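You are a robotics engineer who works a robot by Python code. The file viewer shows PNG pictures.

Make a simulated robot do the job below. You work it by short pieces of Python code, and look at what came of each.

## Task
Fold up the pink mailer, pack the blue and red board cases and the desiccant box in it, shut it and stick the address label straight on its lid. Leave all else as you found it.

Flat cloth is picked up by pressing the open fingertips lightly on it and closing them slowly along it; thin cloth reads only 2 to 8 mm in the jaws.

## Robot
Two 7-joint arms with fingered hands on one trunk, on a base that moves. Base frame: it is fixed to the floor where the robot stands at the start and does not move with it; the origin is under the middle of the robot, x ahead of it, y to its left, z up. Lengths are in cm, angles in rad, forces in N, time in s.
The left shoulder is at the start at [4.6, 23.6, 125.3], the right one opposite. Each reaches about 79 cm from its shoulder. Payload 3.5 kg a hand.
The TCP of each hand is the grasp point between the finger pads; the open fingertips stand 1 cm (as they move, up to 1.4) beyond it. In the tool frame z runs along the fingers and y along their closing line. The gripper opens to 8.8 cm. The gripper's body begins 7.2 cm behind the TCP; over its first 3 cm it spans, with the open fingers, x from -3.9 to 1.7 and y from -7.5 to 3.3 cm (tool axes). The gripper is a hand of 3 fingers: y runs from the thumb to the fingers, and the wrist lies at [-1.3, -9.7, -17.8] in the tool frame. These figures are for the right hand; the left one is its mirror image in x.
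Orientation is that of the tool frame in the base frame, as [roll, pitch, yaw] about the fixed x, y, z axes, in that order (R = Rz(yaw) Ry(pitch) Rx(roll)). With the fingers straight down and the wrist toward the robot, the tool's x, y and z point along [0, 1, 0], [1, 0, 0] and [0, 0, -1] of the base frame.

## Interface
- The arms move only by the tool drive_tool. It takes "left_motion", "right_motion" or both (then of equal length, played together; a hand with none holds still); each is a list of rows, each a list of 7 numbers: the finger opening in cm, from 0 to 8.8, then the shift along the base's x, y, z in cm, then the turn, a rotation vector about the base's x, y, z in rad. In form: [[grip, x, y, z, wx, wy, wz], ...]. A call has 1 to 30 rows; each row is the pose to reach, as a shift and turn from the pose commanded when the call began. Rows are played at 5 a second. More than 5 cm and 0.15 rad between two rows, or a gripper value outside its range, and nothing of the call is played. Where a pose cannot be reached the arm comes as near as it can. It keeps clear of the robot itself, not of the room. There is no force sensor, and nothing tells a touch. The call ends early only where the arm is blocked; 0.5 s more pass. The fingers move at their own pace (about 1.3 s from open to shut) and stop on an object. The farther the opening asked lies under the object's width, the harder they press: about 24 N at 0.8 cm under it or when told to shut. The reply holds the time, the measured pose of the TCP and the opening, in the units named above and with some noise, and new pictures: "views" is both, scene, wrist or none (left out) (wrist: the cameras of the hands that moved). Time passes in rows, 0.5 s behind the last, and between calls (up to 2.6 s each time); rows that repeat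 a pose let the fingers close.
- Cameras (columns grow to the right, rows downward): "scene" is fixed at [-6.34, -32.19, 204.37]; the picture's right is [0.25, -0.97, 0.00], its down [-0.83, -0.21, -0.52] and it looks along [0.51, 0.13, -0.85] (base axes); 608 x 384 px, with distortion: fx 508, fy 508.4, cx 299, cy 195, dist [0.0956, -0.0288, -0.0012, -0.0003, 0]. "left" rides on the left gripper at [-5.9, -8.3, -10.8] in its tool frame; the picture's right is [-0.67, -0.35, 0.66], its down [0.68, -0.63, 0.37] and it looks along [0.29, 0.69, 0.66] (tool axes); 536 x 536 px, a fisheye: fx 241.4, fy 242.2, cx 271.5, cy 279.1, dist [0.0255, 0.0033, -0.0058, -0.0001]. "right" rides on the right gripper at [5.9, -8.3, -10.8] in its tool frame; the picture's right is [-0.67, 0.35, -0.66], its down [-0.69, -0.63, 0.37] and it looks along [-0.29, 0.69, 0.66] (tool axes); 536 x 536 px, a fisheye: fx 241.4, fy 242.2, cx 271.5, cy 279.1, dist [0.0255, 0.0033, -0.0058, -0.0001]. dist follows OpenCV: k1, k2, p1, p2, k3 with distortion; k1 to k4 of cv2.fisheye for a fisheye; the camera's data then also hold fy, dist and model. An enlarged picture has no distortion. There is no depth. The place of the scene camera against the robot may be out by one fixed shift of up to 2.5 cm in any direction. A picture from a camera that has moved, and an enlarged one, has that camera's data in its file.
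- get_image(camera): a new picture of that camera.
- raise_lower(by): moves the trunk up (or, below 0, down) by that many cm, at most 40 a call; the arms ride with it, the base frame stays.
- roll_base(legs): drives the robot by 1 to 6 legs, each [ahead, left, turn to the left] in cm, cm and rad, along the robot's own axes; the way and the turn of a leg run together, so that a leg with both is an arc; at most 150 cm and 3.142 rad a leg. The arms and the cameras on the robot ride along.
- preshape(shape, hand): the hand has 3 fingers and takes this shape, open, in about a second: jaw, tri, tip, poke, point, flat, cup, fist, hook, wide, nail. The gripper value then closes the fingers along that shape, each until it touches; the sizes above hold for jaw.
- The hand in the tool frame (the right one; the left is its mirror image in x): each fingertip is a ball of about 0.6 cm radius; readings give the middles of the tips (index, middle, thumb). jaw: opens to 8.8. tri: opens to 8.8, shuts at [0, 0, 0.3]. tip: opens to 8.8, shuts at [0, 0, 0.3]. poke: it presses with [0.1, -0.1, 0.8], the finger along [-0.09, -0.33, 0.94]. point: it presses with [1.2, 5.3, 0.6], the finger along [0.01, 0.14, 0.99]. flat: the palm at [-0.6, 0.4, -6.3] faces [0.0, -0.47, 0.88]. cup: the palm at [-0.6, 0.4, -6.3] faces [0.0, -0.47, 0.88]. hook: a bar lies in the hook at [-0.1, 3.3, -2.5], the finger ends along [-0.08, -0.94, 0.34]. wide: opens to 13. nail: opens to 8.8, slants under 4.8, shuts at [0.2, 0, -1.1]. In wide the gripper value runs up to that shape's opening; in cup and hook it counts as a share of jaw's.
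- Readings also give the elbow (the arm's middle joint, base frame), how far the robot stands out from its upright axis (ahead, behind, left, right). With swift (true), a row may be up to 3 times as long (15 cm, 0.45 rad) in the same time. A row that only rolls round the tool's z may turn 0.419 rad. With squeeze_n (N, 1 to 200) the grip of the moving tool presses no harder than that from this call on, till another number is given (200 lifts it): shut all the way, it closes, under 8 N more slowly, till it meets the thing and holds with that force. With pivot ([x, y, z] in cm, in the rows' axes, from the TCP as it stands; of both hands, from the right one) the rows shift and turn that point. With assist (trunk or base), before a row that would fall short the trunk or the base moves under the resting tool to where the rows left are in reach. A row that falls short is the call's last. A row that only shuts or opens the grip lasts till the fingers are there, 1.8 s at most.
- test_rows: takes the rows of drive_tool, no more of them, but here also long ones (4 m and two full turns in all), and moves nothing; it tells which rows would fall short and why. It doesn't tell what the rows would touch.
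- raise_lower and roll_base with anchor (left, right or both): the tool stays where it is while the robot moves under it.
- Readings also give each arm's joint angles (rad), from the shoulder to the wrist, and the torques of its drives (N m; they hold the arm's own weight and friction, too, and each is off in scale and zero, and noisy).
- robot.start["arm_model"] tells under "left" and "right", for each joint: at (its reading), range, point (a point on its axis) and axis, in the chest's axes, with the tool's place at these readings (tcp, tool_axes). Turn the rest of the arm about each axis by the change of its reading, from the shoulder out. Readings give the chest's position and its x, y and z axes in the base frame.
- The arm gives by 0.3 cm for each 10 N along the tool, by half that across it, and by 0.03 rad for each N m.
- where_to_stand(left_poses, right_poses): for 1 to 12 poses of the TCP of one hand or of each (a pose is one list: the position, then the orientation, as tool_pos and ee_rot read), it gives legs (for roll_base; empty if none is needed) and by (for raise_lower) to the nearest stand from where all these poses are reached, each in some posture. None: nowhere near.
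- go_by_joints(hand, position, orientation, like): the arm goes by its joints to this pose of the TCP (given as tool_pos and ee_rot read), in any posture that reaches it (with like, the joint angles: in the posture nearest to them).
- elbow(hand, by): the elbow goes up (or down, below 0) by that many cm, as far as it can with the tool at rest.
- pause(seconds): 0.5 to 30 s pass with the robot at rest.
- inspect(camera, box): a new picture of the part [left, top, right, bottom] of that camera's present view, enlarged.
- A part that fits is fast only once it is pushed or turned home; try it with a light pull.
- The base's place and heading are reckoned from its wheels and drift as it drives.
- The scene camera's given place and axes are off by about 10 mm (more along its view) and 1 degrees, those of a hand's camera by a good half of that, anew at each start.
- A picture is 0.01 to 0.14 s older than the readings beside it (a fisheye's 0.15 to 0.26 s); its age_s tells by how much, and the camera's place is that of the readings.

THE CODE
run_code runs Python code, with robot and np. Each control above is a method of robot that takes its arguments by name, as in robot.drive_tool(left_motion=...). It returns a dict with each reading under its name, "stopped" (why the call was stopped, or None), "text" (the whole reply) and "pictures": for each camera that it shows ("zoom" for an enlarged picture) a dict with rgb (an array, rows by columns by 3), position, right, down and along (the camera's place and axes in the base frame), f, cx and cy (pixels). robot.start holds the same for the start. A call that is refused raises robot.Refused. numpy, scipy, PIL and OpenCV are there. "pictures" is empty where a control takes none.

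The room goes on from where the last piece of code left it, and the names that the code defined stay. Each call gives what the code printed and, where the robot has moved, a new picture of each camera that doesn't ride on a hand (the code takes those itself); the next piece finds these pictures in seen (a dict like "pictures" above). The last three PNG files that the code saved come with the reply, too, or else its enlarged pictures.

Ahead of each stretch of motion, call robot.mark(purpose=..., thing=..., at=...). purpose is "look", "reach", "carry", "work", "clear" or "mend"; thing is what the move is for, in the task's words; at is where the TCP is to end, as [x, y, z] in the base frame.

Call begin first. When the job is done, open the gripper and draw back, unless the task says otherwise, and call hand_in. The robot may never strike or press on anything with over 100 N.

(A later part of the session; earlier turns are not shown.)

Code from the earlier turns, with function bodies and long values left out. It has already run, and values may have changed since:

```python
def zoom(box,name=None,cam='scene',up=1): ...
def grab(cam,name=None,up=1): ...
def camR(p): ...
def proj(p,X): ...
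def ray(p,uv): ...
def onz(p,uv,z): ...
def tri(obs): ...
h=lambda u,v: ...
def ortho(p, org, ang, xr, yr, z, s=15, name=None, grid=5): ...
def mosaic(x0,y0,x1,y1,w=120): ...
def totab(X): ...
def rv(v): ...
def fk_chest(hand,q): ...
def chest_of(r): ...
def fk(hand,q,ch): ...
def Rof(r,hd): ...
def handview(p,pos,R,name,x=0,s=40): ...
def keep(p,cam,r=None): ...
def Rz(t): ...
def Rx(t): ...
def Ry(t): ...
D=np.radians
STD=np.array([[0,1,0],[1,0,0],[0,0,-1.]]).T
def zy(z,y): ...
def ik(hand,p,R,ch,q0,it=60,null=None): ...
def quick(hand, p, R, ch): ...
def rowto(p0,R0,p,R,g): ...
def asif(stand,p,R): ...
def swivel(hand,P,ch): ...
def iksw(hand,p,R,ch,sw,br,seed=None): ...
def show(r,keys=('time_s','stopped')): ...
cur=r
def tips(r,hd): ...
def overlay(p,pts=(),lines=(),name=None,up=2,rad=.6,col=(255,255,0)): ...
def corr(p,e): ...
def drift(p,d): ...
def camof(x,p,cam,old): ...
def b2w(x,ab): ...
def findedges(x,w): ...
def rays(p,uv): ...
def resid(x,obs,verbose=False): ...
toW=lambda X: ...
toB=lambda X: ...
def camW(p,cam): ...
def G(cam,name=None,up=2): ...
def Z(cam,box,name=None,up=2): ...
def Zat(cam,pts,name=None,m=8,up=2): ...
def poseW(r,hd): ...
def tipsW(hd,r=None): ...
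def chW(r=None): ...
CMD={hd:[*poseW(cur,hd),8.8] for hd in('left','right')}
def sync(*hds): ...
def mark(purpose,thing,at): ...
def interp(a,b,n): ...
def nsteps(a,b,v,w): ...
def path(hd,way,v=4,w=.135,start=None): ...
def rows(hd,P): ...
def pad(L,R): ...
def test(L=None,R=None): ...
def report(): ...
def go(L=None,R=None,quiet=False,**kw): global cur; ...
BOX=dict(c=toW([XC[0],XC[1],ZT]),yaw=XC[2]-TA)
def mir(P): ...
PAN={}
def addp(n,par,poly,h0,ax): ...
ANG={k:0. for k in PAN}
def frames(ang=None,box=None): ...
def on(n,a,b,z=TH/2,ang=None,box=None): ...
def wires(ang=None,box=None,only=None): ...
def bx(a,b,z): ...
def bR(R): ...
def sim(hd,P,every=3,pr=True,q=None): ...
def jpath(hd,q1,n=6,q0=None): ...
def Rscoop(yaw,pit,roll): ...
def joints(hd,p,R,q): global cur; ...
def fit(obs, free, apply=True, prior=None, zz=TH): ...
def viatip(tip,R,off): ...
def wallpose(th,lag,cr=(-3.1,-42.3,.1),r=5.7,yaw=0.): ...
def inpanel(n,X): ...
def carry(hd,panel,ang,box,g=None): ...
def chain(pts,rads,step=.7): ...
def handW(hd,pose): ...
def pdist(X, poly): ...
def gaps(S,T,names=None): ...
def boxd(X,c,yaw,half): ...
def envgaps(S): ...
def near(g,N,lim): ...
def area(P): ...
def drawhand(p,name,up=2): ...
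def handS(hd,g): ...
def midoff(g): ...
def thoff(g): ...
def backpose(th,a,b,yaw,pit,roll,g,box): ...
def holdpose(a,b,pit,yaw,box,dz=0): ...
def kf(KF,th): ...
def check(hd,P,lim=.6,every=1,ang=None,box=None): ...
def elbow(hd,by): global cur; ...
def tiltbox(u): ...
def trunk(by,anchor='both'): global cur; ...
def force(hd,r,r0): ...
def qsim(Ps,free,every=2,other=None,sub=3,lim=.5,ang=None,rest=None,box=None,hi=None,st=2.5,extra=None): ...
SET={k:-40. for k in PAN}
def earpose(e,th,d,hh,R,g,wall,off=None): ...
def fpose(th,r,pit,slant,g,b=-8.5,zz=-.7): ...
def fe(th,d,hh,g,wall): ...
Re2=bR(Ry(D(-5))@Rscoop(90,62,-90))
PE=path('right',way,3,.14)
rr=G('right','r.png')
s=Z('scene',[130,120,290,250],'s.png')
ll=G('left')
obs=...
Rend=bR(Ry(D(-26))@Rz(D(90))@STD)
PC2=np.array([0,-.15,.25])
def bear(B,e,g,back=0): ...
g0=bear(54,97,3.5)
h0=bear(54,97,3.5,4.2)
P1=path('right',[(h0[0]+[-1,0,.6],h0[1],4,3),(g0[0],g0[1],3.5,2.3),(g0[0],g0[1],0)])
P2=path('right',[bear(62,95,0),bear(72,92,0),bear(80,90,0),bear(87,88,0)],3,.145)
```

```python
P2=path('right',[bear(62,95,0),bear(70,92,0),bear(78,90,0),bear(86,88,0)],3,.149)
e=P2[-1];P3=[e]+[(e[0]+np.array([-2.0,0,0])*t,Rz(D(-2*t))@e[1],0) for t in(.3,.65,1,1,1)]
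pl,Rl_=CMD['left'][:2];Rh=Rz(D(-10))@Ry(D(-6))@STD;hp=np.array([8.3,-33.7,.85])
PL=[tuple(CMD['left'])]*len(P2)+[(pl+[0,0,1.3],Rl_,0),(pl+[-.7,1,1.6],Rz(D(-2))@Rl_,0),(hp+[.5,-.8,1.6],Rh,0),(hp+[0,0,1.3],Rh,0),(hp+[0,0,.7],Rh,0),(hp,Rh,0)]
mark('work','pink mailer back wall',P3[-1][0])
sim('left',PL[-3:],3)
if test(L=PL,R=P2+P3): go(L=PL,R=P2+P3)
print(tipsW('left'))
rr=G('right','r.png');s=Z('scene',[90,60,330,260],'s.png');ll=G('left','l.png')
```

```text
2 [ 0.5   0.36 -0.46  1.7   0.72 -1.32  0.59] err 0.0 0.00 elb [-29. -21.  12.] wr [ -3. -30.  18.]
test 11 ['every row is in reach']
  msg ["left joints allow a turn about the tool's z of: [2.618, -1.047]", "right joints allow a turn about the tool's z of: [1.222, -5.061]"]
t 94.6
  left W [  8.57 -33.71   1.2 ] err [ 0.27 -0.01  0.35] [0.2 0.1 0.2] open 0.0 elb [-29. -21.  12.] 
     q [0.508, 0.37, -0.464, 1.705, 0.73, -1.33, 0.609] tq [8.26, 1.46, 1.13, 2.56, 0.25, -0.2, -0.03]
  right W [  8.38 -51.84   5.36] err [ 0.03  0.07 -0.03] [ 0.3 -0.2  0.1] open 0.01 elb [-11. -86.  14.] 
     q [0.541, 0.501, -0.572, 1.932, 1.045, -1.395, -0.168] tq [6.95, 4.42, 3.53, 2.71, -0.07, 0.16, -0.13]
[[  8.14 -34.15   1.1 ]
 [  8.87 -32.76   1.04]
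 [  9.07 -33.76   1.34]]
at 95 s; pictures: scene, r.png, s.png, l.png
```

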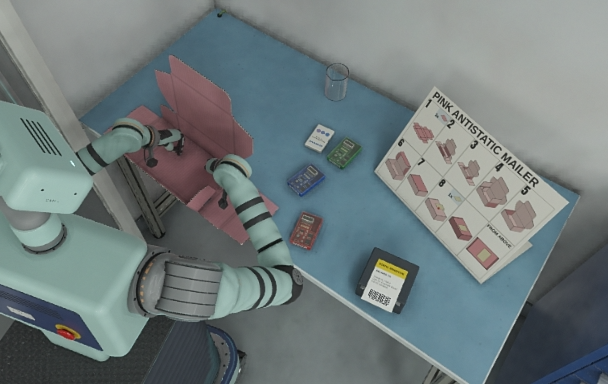

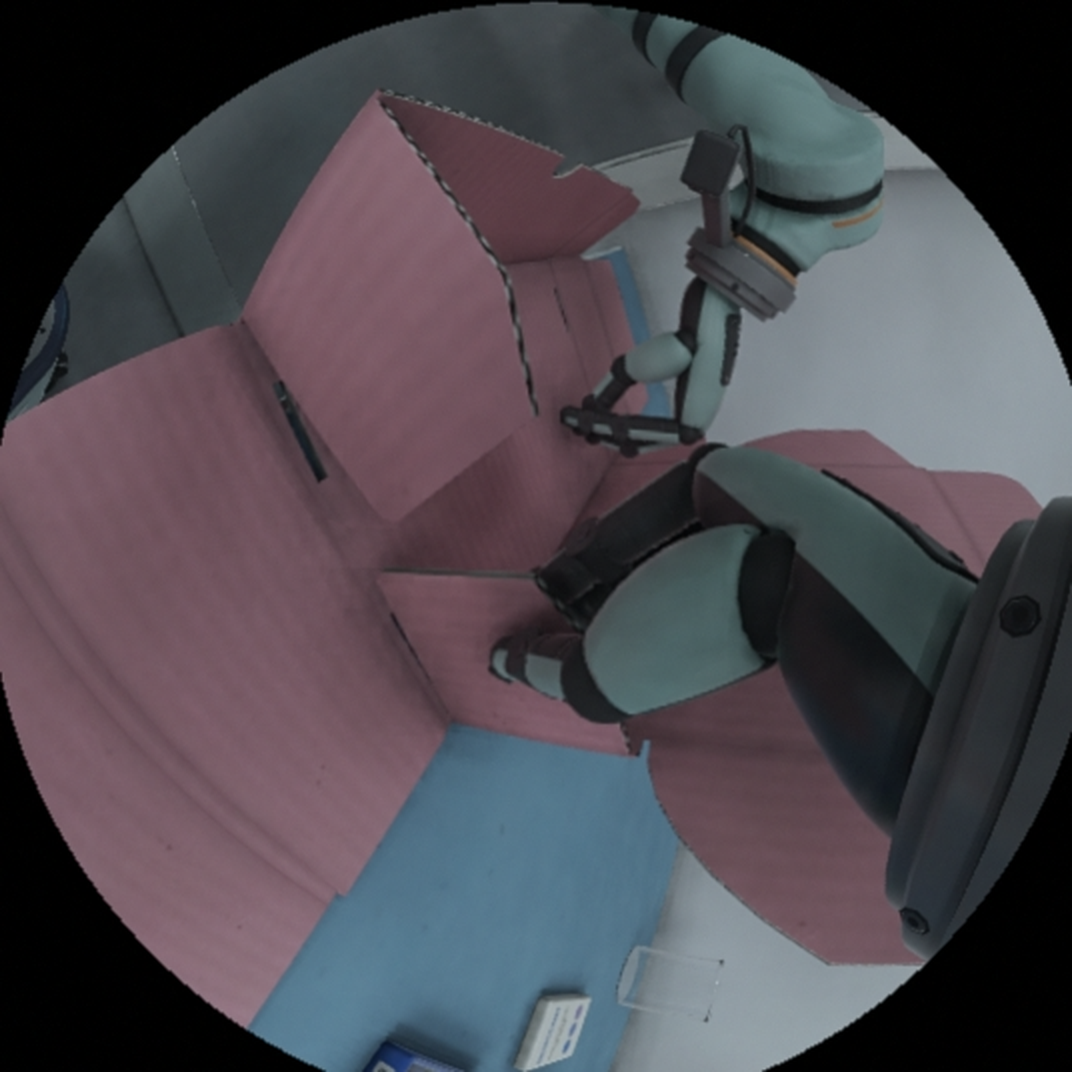

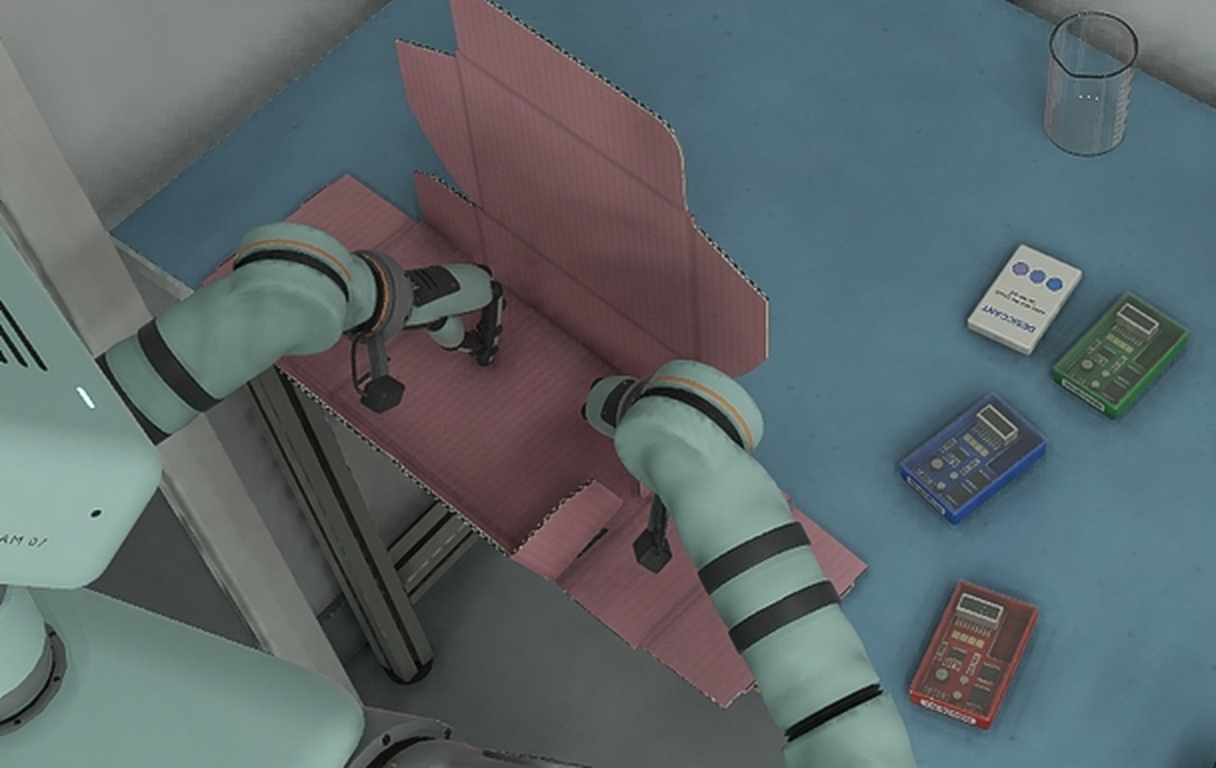

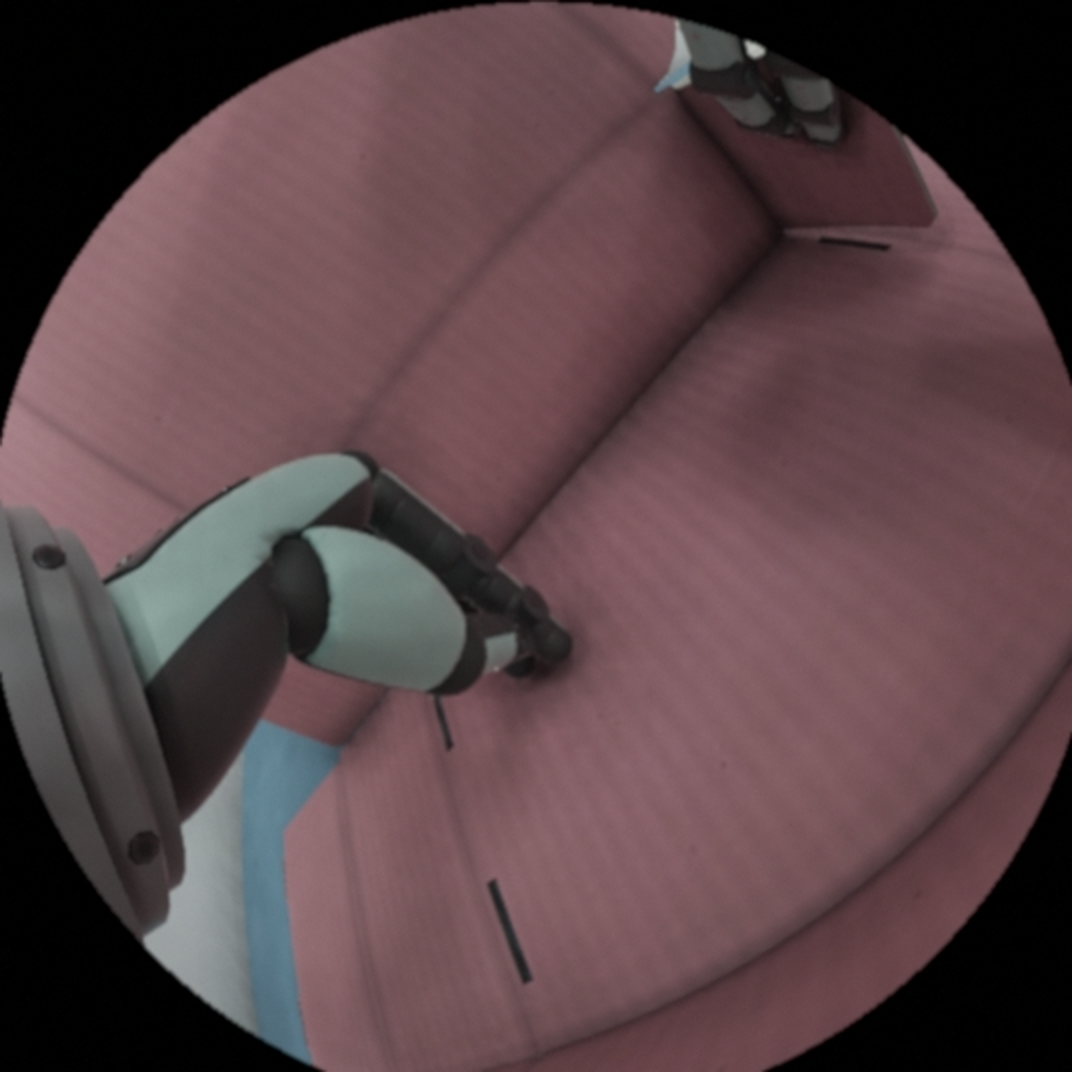

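```python
ANG.update(B=86,eBR=88)
obs=[(s,(868,568),'iR',7.52,-28.72),(s,(726,708),'iR',-7.52,-28.72),(s,(637,651),'oR',-8.17,-20.45),(s,(347,174),'iL',7.52,28.72),(s,(769,298),'wR',28.55,-18.33),(s,(396,41),'wL',28.55,18.33),(s,(511,555),'F',-15.7,-12.28,.1),(s,(596,479),'eFR',-14.05,-20.05,.1),(s,(479,208),'lid',15.95,11.5),
(rr,(380,94),'F',-15.7,-12.28,.1),(rr,(538,413),'eFR',-14.05,-20.05,.1),(rr,(395,521),'eFR',-8.95,-20.05,0),(rr,(242,320),'base',-8.2,-12.4),(rr,(279,381),'base',-5.95,-11.95),(rr,(322,478),'base',-2.65,-11.95),(rr,(343,895),'oR',8.17,-20.45),(rr,(450,724),'base',8.2,-12.4),(rr,(382,571),'eBR',8.95,-20.05,0),(rr,(830,962),'wR',22.75,-18.33),(rr,(866,430),'wL',28.55,18.33),
(ll,(820,241),'base',5.95,-11.95),(ll,(889,247),'base',2.65,-11.95),(ll,(492,880),'base',-2.65,11.95),(ll,(527,981),'base',-5.95,11.95),(ll,(450,749),'base',2.65,11.95)]
fit(obs,['n','l','yaw','F','B','eBR','eFR'])
print(on('iR',-7.52,-28.72),on('oR',-8.17,-20.45),inpanel('base',tipsW('left')))
```

```text
{'n': 6.0, 'l': -39.3, 'yaw': -4.9, 'F': 69.7, 'B': 85.6, 'eBR': 89.4, 'eFR': 86.6}
res [0.24 0.21 0.24 0.12 0.3  0.24 0.13 0.06 0.32 0.11 0.15 0.07 0.2  0.11 0.05 0.13 0.11 0.04 0.13 0.17 0.25 0.32 0.39 0.28 0.4 ]
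[ -3.93 -67.3    0.08] [ -3.86 -59.     0.08] [[1.66 5.34 1.1 ]
 [2.26 6.79 1.04]
 [2.55 5.81 1.34]]
at 95 s; pictures: none, as the robot has not moved
```

```python
t1=carry('right','eBR',{'B':77},dict(BOX),0)
P=interp(tuple(CMD['right']),t1,2);P+=[(t1[0],t1[1],3.5)]
mark('clear','pink mailer back right ear',t1[0])
go(R=P)
rr=G('right','r.png');s=Z('scene',[90,60,330,260],'s.png')
```

```text
msg ["right joints allow a turn about the tool's z of: [1.396, -4.189]"]
t 96.5
  left W [  8.58 -33.72   1.18] err [ 0.28 -0.02  0.33] [0.2 0.1 0.2] open 0.0 elb [-29. -21.  12.] 
     q [0.508, 0.37, -0.464, 1.705, 0.73, -1.33, 0.609] tq [7.43, 1.51, 1.06, 3.36, 0.16, -0.11, -0.02]
  right W [  9.2  -51.89   5.9 ] err [ 0.01  0.1  -0.15] [ 0.2 -0.1  0. ] open 3.53 elb [ -9. -85.  16.] 
     q [0.62, 0.517, -0.545, 1.831, 1.26, -1.44, -0.15] tq [8.98, 4.04, 4.36, 3.27, 0.1, 0.28, -0.11]
at 97 s; pictures: scene, r.png, s.png
```

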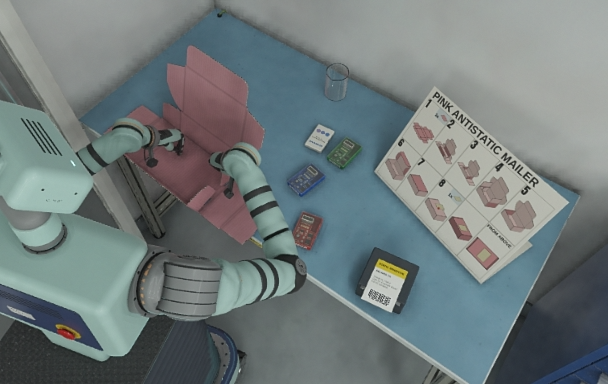

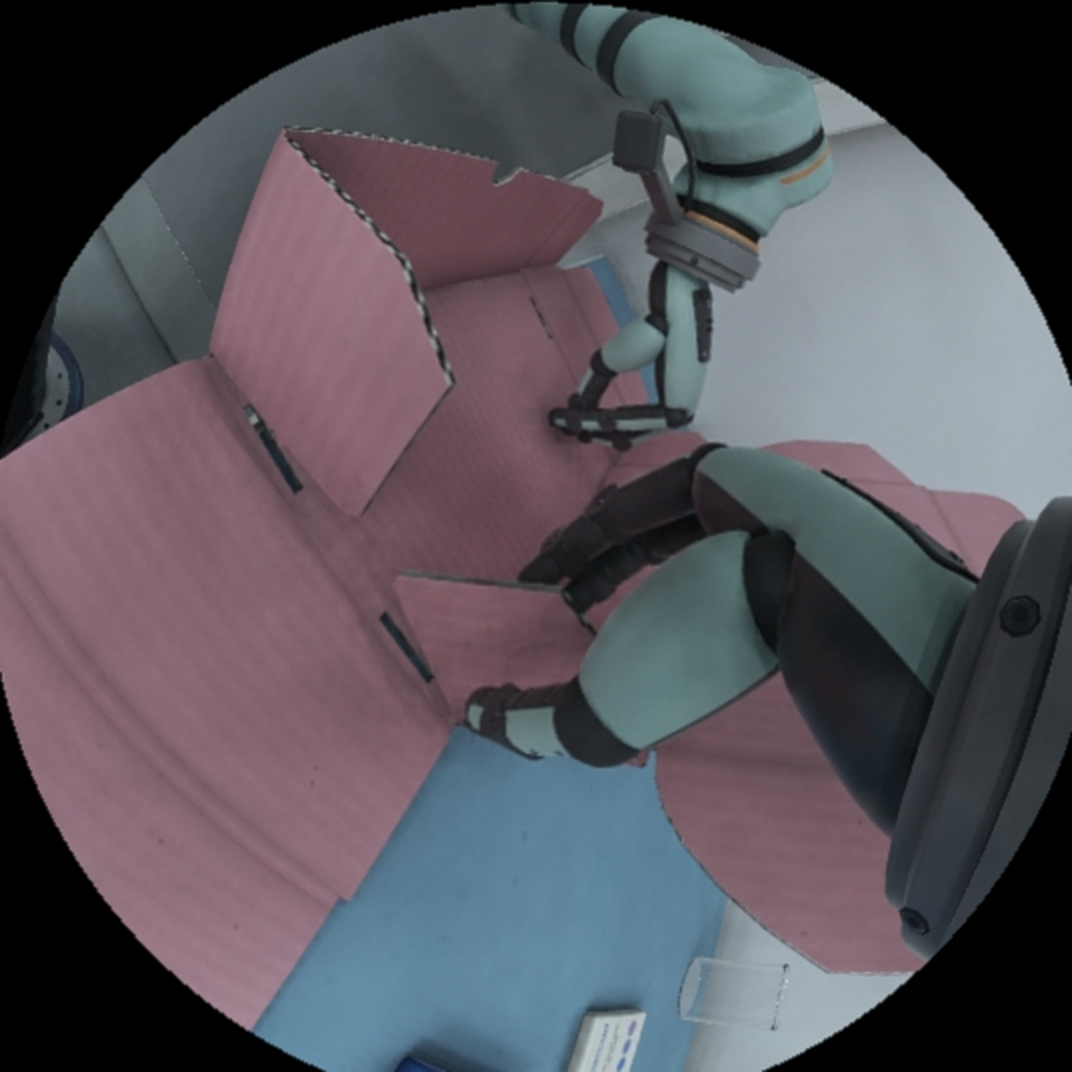

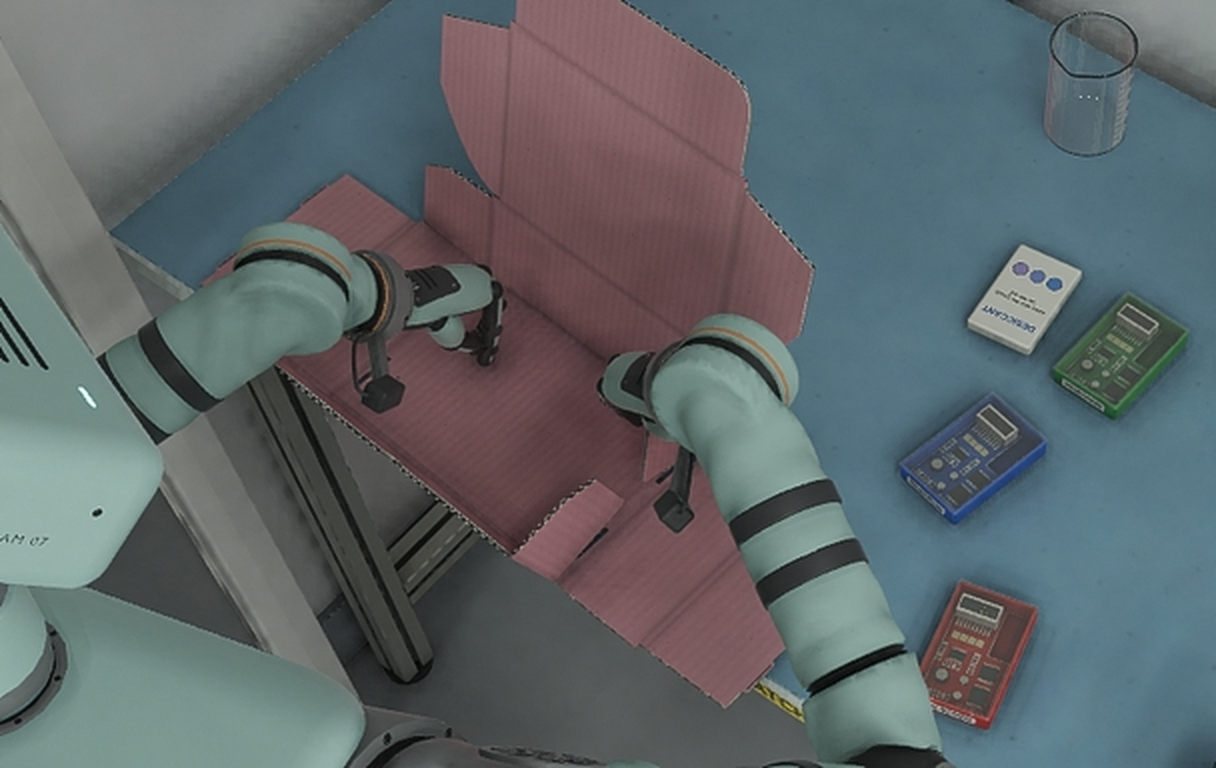

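```python
import inspect as _ins
report()
print(ANG, BOX, SET)
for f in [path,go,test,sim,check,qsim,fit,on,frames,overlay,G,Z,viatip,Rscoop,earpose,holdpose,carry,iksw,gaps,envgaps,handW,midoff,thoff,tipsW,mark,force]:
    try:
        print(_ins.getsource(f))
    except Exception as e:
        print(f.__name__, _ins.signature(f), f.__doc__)
ps=Z('scene',[90,60,330,260],'s.png')
pr=G('right','r.png'); pl=G('left','l.png')
```

```text
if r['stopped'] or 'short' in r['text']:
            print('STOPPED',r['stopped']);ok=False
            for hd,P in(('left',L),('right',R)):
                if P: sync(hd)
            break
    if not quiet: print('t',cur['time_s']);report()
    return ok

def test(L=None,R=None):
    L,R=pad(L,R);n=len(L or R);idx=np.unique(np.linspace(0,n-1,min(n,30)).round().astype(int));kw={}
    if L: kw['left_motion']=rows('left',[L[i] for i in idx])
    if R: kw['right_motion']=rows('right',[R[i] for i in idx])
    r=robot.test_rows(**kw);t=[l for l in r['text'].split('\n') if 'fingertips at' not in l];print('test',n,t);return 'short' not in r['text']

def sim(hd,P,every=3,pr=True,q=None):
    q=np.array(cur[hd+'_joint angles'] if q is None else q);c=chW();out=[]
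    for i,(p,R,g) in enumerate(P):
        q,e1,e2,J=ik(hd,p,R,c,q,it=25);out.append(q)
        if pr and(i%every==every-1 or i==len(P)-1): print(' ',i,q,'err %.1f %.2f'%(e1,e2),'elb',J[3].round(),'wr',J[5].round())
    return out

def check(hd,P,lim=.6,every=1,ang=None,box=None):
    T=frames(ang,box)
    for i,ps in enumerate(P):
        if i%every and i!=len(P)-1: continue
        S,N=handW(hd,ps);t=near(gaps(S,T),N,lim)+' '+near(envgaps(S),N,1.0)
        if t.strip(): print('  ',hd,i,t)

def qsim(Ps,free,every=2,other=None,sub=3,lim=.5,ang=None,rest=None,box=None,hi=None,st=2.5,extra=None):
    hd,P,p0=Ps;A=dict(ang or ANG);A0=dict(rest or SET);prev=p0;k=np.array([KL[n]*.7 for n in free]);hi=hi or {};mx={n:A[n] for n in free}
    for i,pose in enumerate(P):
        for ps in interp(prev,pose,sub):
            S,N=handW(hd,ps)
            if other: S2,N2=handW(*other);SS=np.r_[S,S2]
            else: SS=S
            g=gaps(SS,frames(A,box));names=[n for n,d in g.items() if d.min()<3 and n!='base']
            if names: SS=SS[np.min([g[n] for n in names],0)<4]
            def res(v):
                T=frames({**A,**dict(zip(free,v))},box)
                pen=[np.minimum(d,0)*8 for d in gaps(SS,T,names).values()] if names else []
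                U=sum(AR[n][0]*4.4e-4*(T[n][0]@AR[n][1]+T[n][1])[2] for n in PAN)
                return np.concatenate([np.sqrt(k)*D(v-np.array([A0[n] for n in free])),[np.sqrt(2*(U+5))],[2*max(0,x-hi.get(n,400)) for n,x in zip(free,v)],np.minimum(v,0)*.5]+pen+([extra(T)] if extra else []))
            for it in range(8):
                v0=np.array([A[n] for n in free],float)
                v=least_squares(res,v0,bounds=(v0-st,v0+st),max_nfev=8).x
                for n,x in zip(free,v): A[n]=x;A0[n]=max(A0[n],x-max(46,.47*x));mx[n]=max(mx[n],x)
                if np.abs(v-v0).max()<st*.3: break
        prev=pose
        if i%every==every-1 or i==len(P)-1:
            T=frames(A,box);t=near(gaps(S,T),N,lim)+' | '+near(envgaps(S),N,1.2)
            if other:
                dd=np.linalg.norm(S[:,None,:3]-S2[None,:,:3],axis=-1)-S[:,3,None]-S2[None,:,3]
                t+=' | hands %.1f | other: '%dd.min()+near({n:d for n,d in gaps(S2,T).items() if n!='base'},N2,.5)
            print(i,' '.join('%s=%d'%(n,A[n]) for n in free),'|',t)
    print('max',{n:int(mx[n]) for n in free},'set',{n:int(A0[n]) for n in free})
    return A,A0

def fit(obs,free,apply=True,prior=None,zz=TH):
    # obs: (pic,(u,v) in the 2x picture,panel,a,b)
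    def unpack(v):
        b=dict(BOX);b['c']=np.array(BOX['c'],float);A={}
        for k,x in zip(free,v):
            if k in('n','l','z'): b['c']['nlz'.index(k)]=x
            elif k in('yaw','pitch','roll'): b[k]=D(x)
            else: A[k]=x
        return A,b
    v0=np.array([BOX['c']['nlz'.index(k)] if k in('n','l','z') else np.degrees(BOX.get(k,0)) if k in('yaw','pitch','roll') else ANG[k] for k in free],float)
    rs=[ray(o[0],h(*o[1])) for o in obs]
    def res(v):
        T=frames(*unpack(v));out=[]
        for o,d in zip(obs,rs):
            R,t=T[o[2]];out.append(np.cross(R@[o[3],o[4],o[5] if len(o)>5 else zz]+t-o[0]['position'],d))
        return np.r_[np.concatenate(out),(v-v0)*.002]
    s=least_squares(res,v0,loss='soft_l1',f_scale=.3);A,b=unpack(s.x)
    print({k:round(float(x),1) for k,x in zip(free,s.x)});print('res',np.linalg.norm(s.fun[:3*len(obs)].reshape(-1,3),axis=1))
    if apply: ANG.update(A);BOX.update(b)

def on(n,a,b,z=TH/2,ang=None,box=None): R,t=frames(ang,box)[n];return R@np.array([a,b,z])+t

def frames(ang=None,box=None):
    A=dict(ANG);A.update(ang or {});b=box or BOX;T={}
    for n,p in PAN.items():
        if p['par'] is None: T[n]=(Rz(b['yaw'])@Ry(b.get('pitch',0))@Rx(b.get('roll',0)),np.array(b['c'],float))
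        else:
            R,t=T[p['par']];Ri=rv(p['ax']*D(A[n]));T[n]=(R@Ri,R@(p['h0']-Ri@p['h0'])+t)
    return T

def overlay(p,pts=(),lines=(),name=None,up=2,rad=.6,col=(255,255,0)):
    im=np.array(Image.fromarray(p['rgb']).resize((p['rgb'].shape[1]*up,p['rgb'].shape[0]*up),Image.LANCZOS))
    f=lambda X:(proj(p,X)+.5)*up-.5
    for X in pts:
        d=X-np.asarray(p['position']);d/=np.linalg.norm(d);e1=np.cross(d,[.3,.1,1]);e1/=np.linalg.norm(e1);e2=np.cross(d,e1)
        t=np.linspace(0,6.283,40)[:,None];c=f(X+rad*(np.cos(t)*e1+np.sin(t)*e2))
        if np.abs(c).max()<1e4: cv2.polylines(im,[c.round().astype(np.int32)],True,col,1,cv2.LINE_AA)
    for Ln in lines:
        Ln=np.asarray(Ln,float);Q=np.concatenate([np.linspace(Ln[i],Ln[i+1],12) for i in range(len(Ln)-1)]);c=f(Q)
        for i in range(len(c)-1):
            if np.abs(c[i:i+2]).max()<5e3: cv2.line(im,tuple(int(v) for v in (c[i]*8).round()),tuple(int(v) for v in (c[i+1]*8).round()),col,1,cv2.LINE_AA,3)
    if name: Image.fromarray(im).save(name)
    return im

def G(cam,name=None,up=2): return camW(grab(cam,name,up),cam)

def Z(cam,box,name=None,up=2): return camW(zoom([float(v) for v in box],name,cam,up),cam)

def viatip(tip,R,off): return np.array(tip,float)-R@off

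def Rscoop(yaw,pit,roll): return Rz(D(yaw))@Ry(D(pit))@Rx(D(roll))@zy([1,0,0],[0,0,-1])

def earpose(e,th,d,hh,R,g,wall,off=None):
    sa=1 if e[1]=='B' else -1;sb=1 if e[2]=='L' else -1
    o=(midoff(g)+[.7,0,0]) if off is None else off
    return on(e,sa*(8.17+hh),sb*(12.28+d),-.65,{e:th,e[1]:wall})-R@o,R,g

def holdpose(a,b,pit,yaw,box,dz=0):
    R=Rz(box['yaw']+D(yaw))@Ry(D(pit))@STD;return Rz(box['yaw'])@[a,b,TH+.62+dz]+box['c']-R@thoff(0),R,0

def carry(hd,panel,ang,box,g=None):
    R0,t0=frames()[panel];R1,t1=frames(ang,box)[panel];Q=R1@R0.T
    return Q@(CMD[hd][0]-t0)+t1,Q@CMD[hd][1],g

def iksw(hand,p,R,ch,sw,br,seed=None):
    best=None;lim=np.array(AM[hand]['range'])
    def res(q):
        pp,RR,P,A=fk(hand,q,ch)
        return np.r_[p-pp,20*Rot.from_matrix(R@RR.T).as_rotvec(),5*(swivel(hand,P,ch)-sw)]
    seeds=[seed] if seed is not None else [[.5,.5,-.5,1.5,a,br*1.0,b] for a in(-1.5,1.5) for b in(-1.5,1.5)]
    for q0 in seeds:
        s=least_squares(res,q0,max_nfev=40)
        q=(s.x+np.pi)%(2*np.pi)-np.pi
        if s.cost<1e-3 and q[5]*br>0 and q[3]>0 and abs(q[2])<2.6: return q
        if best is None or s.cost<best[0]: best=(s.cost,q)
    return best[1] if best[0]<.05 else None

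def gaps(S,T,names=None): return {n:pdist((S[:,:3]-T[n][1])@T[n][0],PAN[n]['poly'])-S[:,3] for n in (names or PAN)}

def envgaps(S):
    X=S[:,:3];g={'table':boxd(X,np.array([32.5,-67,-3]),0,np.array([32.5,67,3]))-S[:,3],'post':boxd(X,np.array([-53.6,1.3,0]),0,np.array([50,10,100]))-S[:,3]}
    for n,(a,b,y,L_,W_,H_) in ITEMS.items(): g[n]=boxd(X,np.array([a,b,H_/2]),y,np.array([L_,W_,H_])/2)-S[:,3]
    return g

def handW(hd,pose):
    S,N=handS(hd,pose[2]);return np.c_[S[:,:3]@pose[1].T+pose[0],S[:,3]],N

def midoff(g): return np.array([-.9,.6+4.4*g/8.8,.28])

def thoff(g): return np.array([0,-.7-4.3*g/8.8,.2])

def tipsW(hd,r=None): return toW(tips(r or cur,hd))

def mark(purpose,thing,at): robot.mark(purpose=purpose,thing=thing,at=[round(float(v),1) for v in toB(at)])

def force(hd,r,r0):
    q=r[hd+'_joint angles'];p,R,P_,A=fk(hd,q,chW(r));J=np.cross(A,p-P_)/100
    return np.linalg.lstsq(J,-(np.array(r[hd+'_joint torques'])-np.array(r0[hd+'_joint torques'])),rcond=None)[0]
at 97 s; pictures: s.png, r.png, l.png
```

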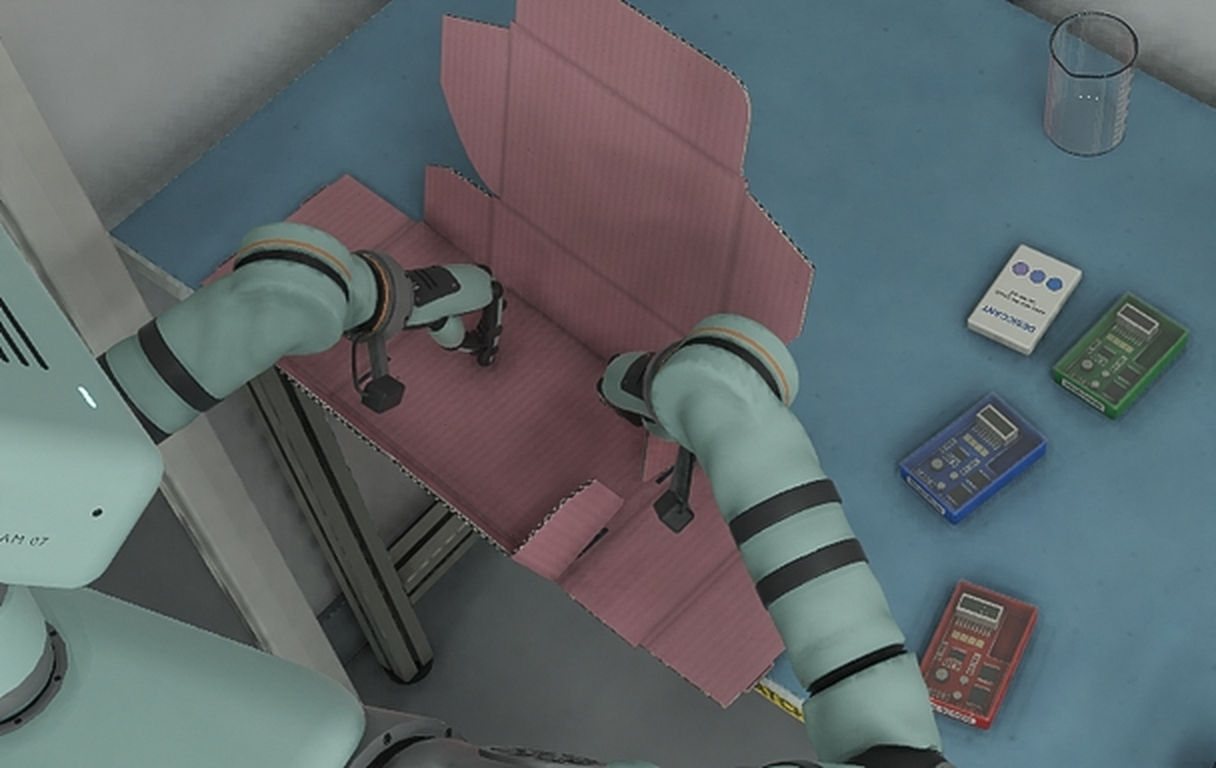

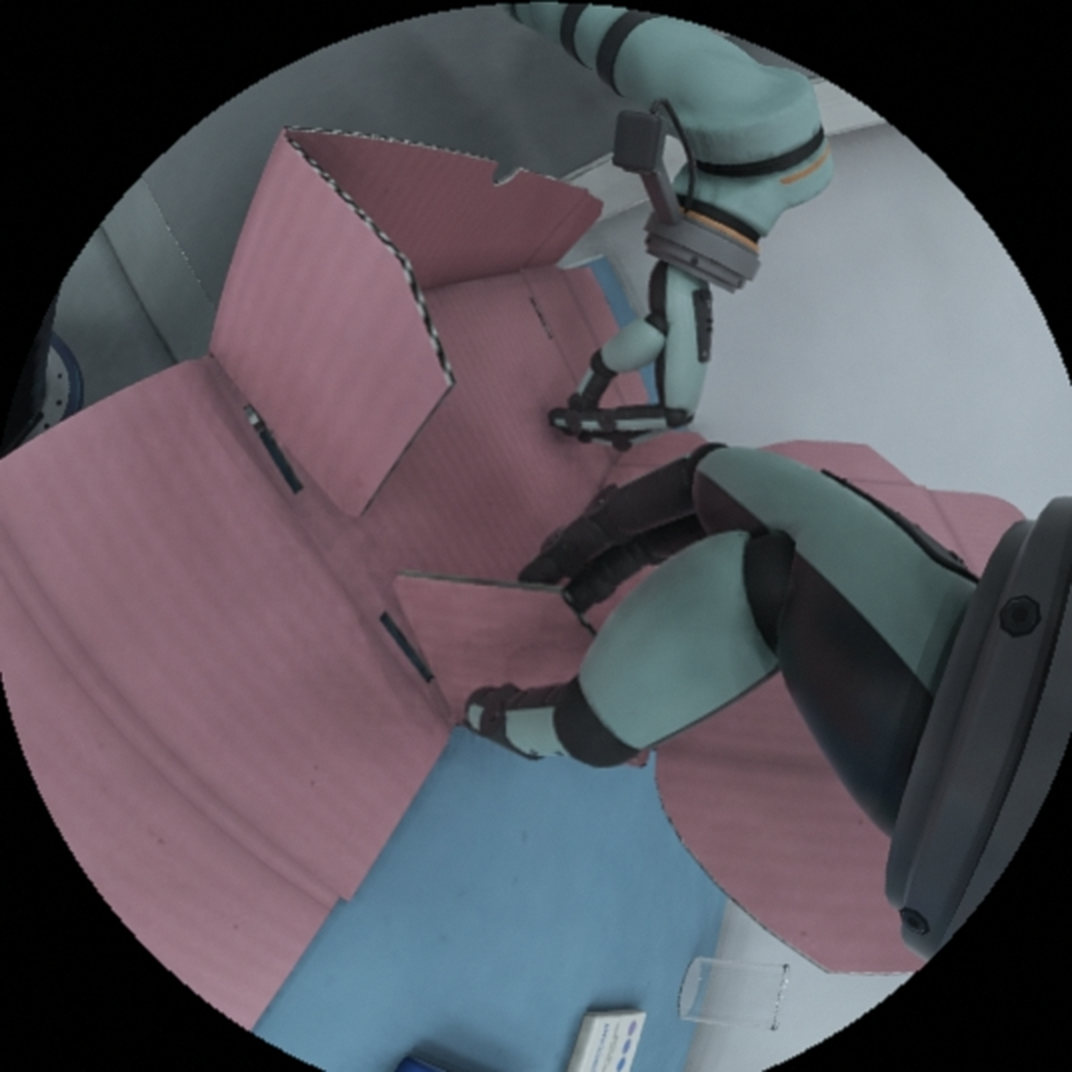

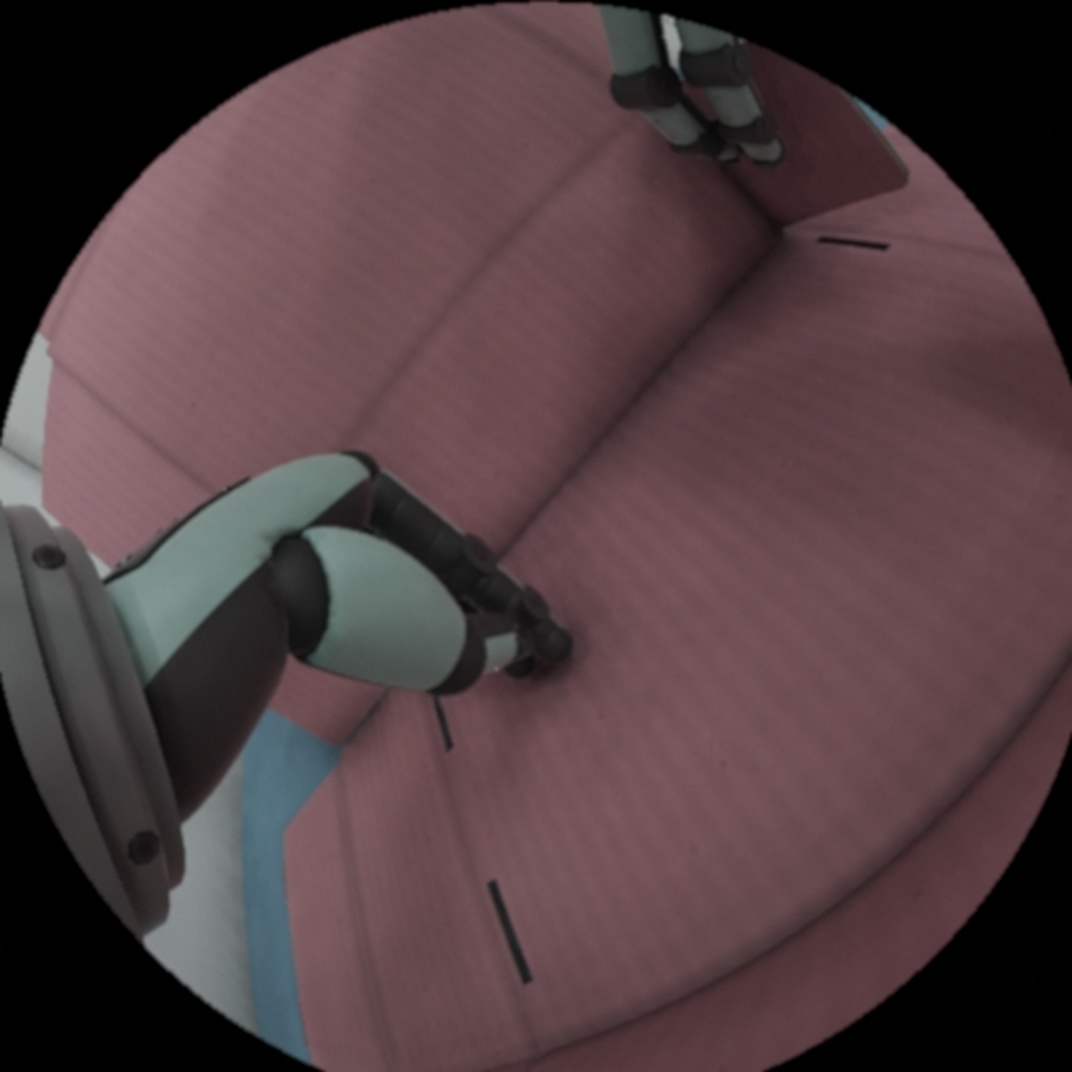

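```python
report()
ANG['B']=73
print({k:round(float(v),1) for k,v in ANG.items()}, BOX, {k:round(float(v),1) for k,v in SET.items()})
for n,p in PAN.items(): print(n,p['par'],p.get('h0'),p.get('ax'),np.array(p['poly']).round(2).tolist())
overlay(ps,lines=wires(),name='s.png');overlay(pr,lines=wires(),name='r.png');overlay(pl,lines=wires(),name='l.png');
```

```text
  left W [  8.58 -33.72   1.18] err [ 0.28 -0.02  0.33] [0.2 0.1 0.2] open 0.0 elb [-29. -21.  12.] 
     q [0.508, 0.37, -0.464, 1.705, 0.73, -1.33, 0.609] tq [7.43, 1.51, 1.06, 3.36, 0.16, -0.11, -0.02]
  right W [  9.2  -51.89   5.9 ] err [ 0.01  0.1  -0.15] [ 0.2 -0.1  0. ] open 3.53 elb [ -9. -85.  16.] 
     q [0.62, 0.517, -0.545, 1.831, 1.26, -1.44, -0.15] tq [8.98, 4.04, 4.36, 3.27, 0.1, 0.28, -0.11]
{'base': 0.0, 'F': 69.7, 'B': 73.0, 'lid': -0.3, 'tuck': 0.0, 'eBL': 0.0, 'eFL': 0.0, 'wL': 0.0, 'oL': 0.0, 'mL': 0.0, 'iL': 0.0, 'eBR': 89.4, 'eFR': 86.6, 'wR': 0.0, 'oR': 0.0, 'mR': 0.0, 'iR': 0.0} {'c': array([  6.03, -39.33,   0.  ]), 'yaw': np.float64(-0.08602863976032558), 'pitch': 0, 'roll': 0} {'base': -40.0, 'F': 70.0, 'B': 66.0, 'lid': -40.0, 'tuck': -40.0, 'eBL': -40.0, 'eFL': -40.0, 'wL': -40.0, 'oL': -40.0, 'mL': -40.0, 'iL': -40.0, 'eBR': 97.0, 'eFR': -40.0, 'wR': -40.0, 'oR': -40.0, 'mR': -40.0, 'iR': -40.0}
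base None [0.  0.  0.1] [1. 0. 0.] [[-8.17, -12.6], [8.17, -12.6], [8.17, 12.6], [-8.17, 12.6]]
F base [-8.17  0.    0.1 ] [0. 1. 0.] [[-8.17, -12.28], [-15.8, -12.28], [-15.8, 12.28], [-8.17, 12.28]]
B base [8.17 0.   0.1 ] [ 0. -1.  0.] [[8.17, -12.28], [15.9, -12.28], [15.9, 12.28], [8.17, 12.28]]
lid B [15.9  0.   0.1] [ 0. -1.  0.] [[15.9, -11.5], [31.5, -11.5], [31.5, 11.5], [15.9, 11.5]]
tuck lid [31.5  0.   0.1] [ 0. -1.  0.] [[31.5, -11.0], [36.7, -11.0], [38.1, -10.4], [38.7, -9.0], [38.7, 9.0], [38.1, 10.4], [36.7, 11.0], [31.5, 11.0]]
eBL B [ 0.   12.28  0.1 ] [1. 0. 0.] [[8.45, 12.28], [8.45, 19.5], [8.95, 20.05], [14.05, 20.05], [15.2, 17.5], [15.6, 12.28]]
eFL F [ 0.   12.28  0.1 ] [1. 0. 0.] [[-8.45, 12.28], [-8.45, 19.5], [-8.95, 20.05], [-14.05, 20.05], [-15.2, 17.5], [-15.6, 12.28]]
wL lid [ 0.  11.5  0.1] [1. 0. 0.] [[16.1, 11.5], [16.4, 12.9], [17.0, 14.0], [17.9, 15.0], [20.0, 16.7], [22.75, 18.33], [28.55, 18.33], [30.9, 11.5]]
oL base [ 0.  12.6  0.1] [1. 0. 0.] [[-8.17, 12.6], [-8.17, 20.45], [8.17, 20.45], [8.17, 12.6]]
mL oL [ 0.   20.45  0.1 ] [1. 0. 0.] [[-7.8, 20.45], [-7.8, 21.15], [7.8, 21.15], [7.8, 20.45]]
iL mL [ 0.   21.15  0.1 ] [1. 0. 0.] [[-7.8, 21.15], [-7.52, 28.72], [7.52, 28.72], [7.8, 21.15]]
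eBR B [  0.   -12.28   0.1 ] [-1.  0.  0.] [[8.45, -12.28], [8.45, -19.5], [8.95, -20.05], [14.05, -20.05], [15.2, -17.5], [15.6, -12.28]]
eFR F [  0.   -12.28   0.1 ] [-1.  0.  0.] [[-8.45, -12.28], [-8.45, -19.5], [-8.95, -20.05], [-14.05, -20.05], [-15.2, -17.5], [-15.6, -12.28]]
wR lid [  0.  -11.5   0.1] [-1.  0.  0.] [[16.1, -11.5], [16.4, -12.9], [17.0, -14.0], [17.9, -15.0], [20.0, -16.7], [22.75, -18.33], [28.55, -18.33], [30.9, -11.5]]
oR base [  0.  -12.6   0.1] [-1.  0.  0.] [[-8.17, -12.6], [-8.17, -20.45], [8.17, -20.45], [8.17, -12.6]]
mR oR [  0.   -20.45   0.1 ] [-1.  0.  0.] [[-7.8, -20.45], [-7.8, -21.15], [7.8, -21.15], [7.8, -20.45]]
iR mR [  0.   -21.15   0.1 ] [-1.  0.  0.] [[-7.8, -21.15], [-7.52, -28.72], [7.52, -28.72], [7.8, -21.15]]
at 97 s; pictures: s.png, r.png, l.png
```

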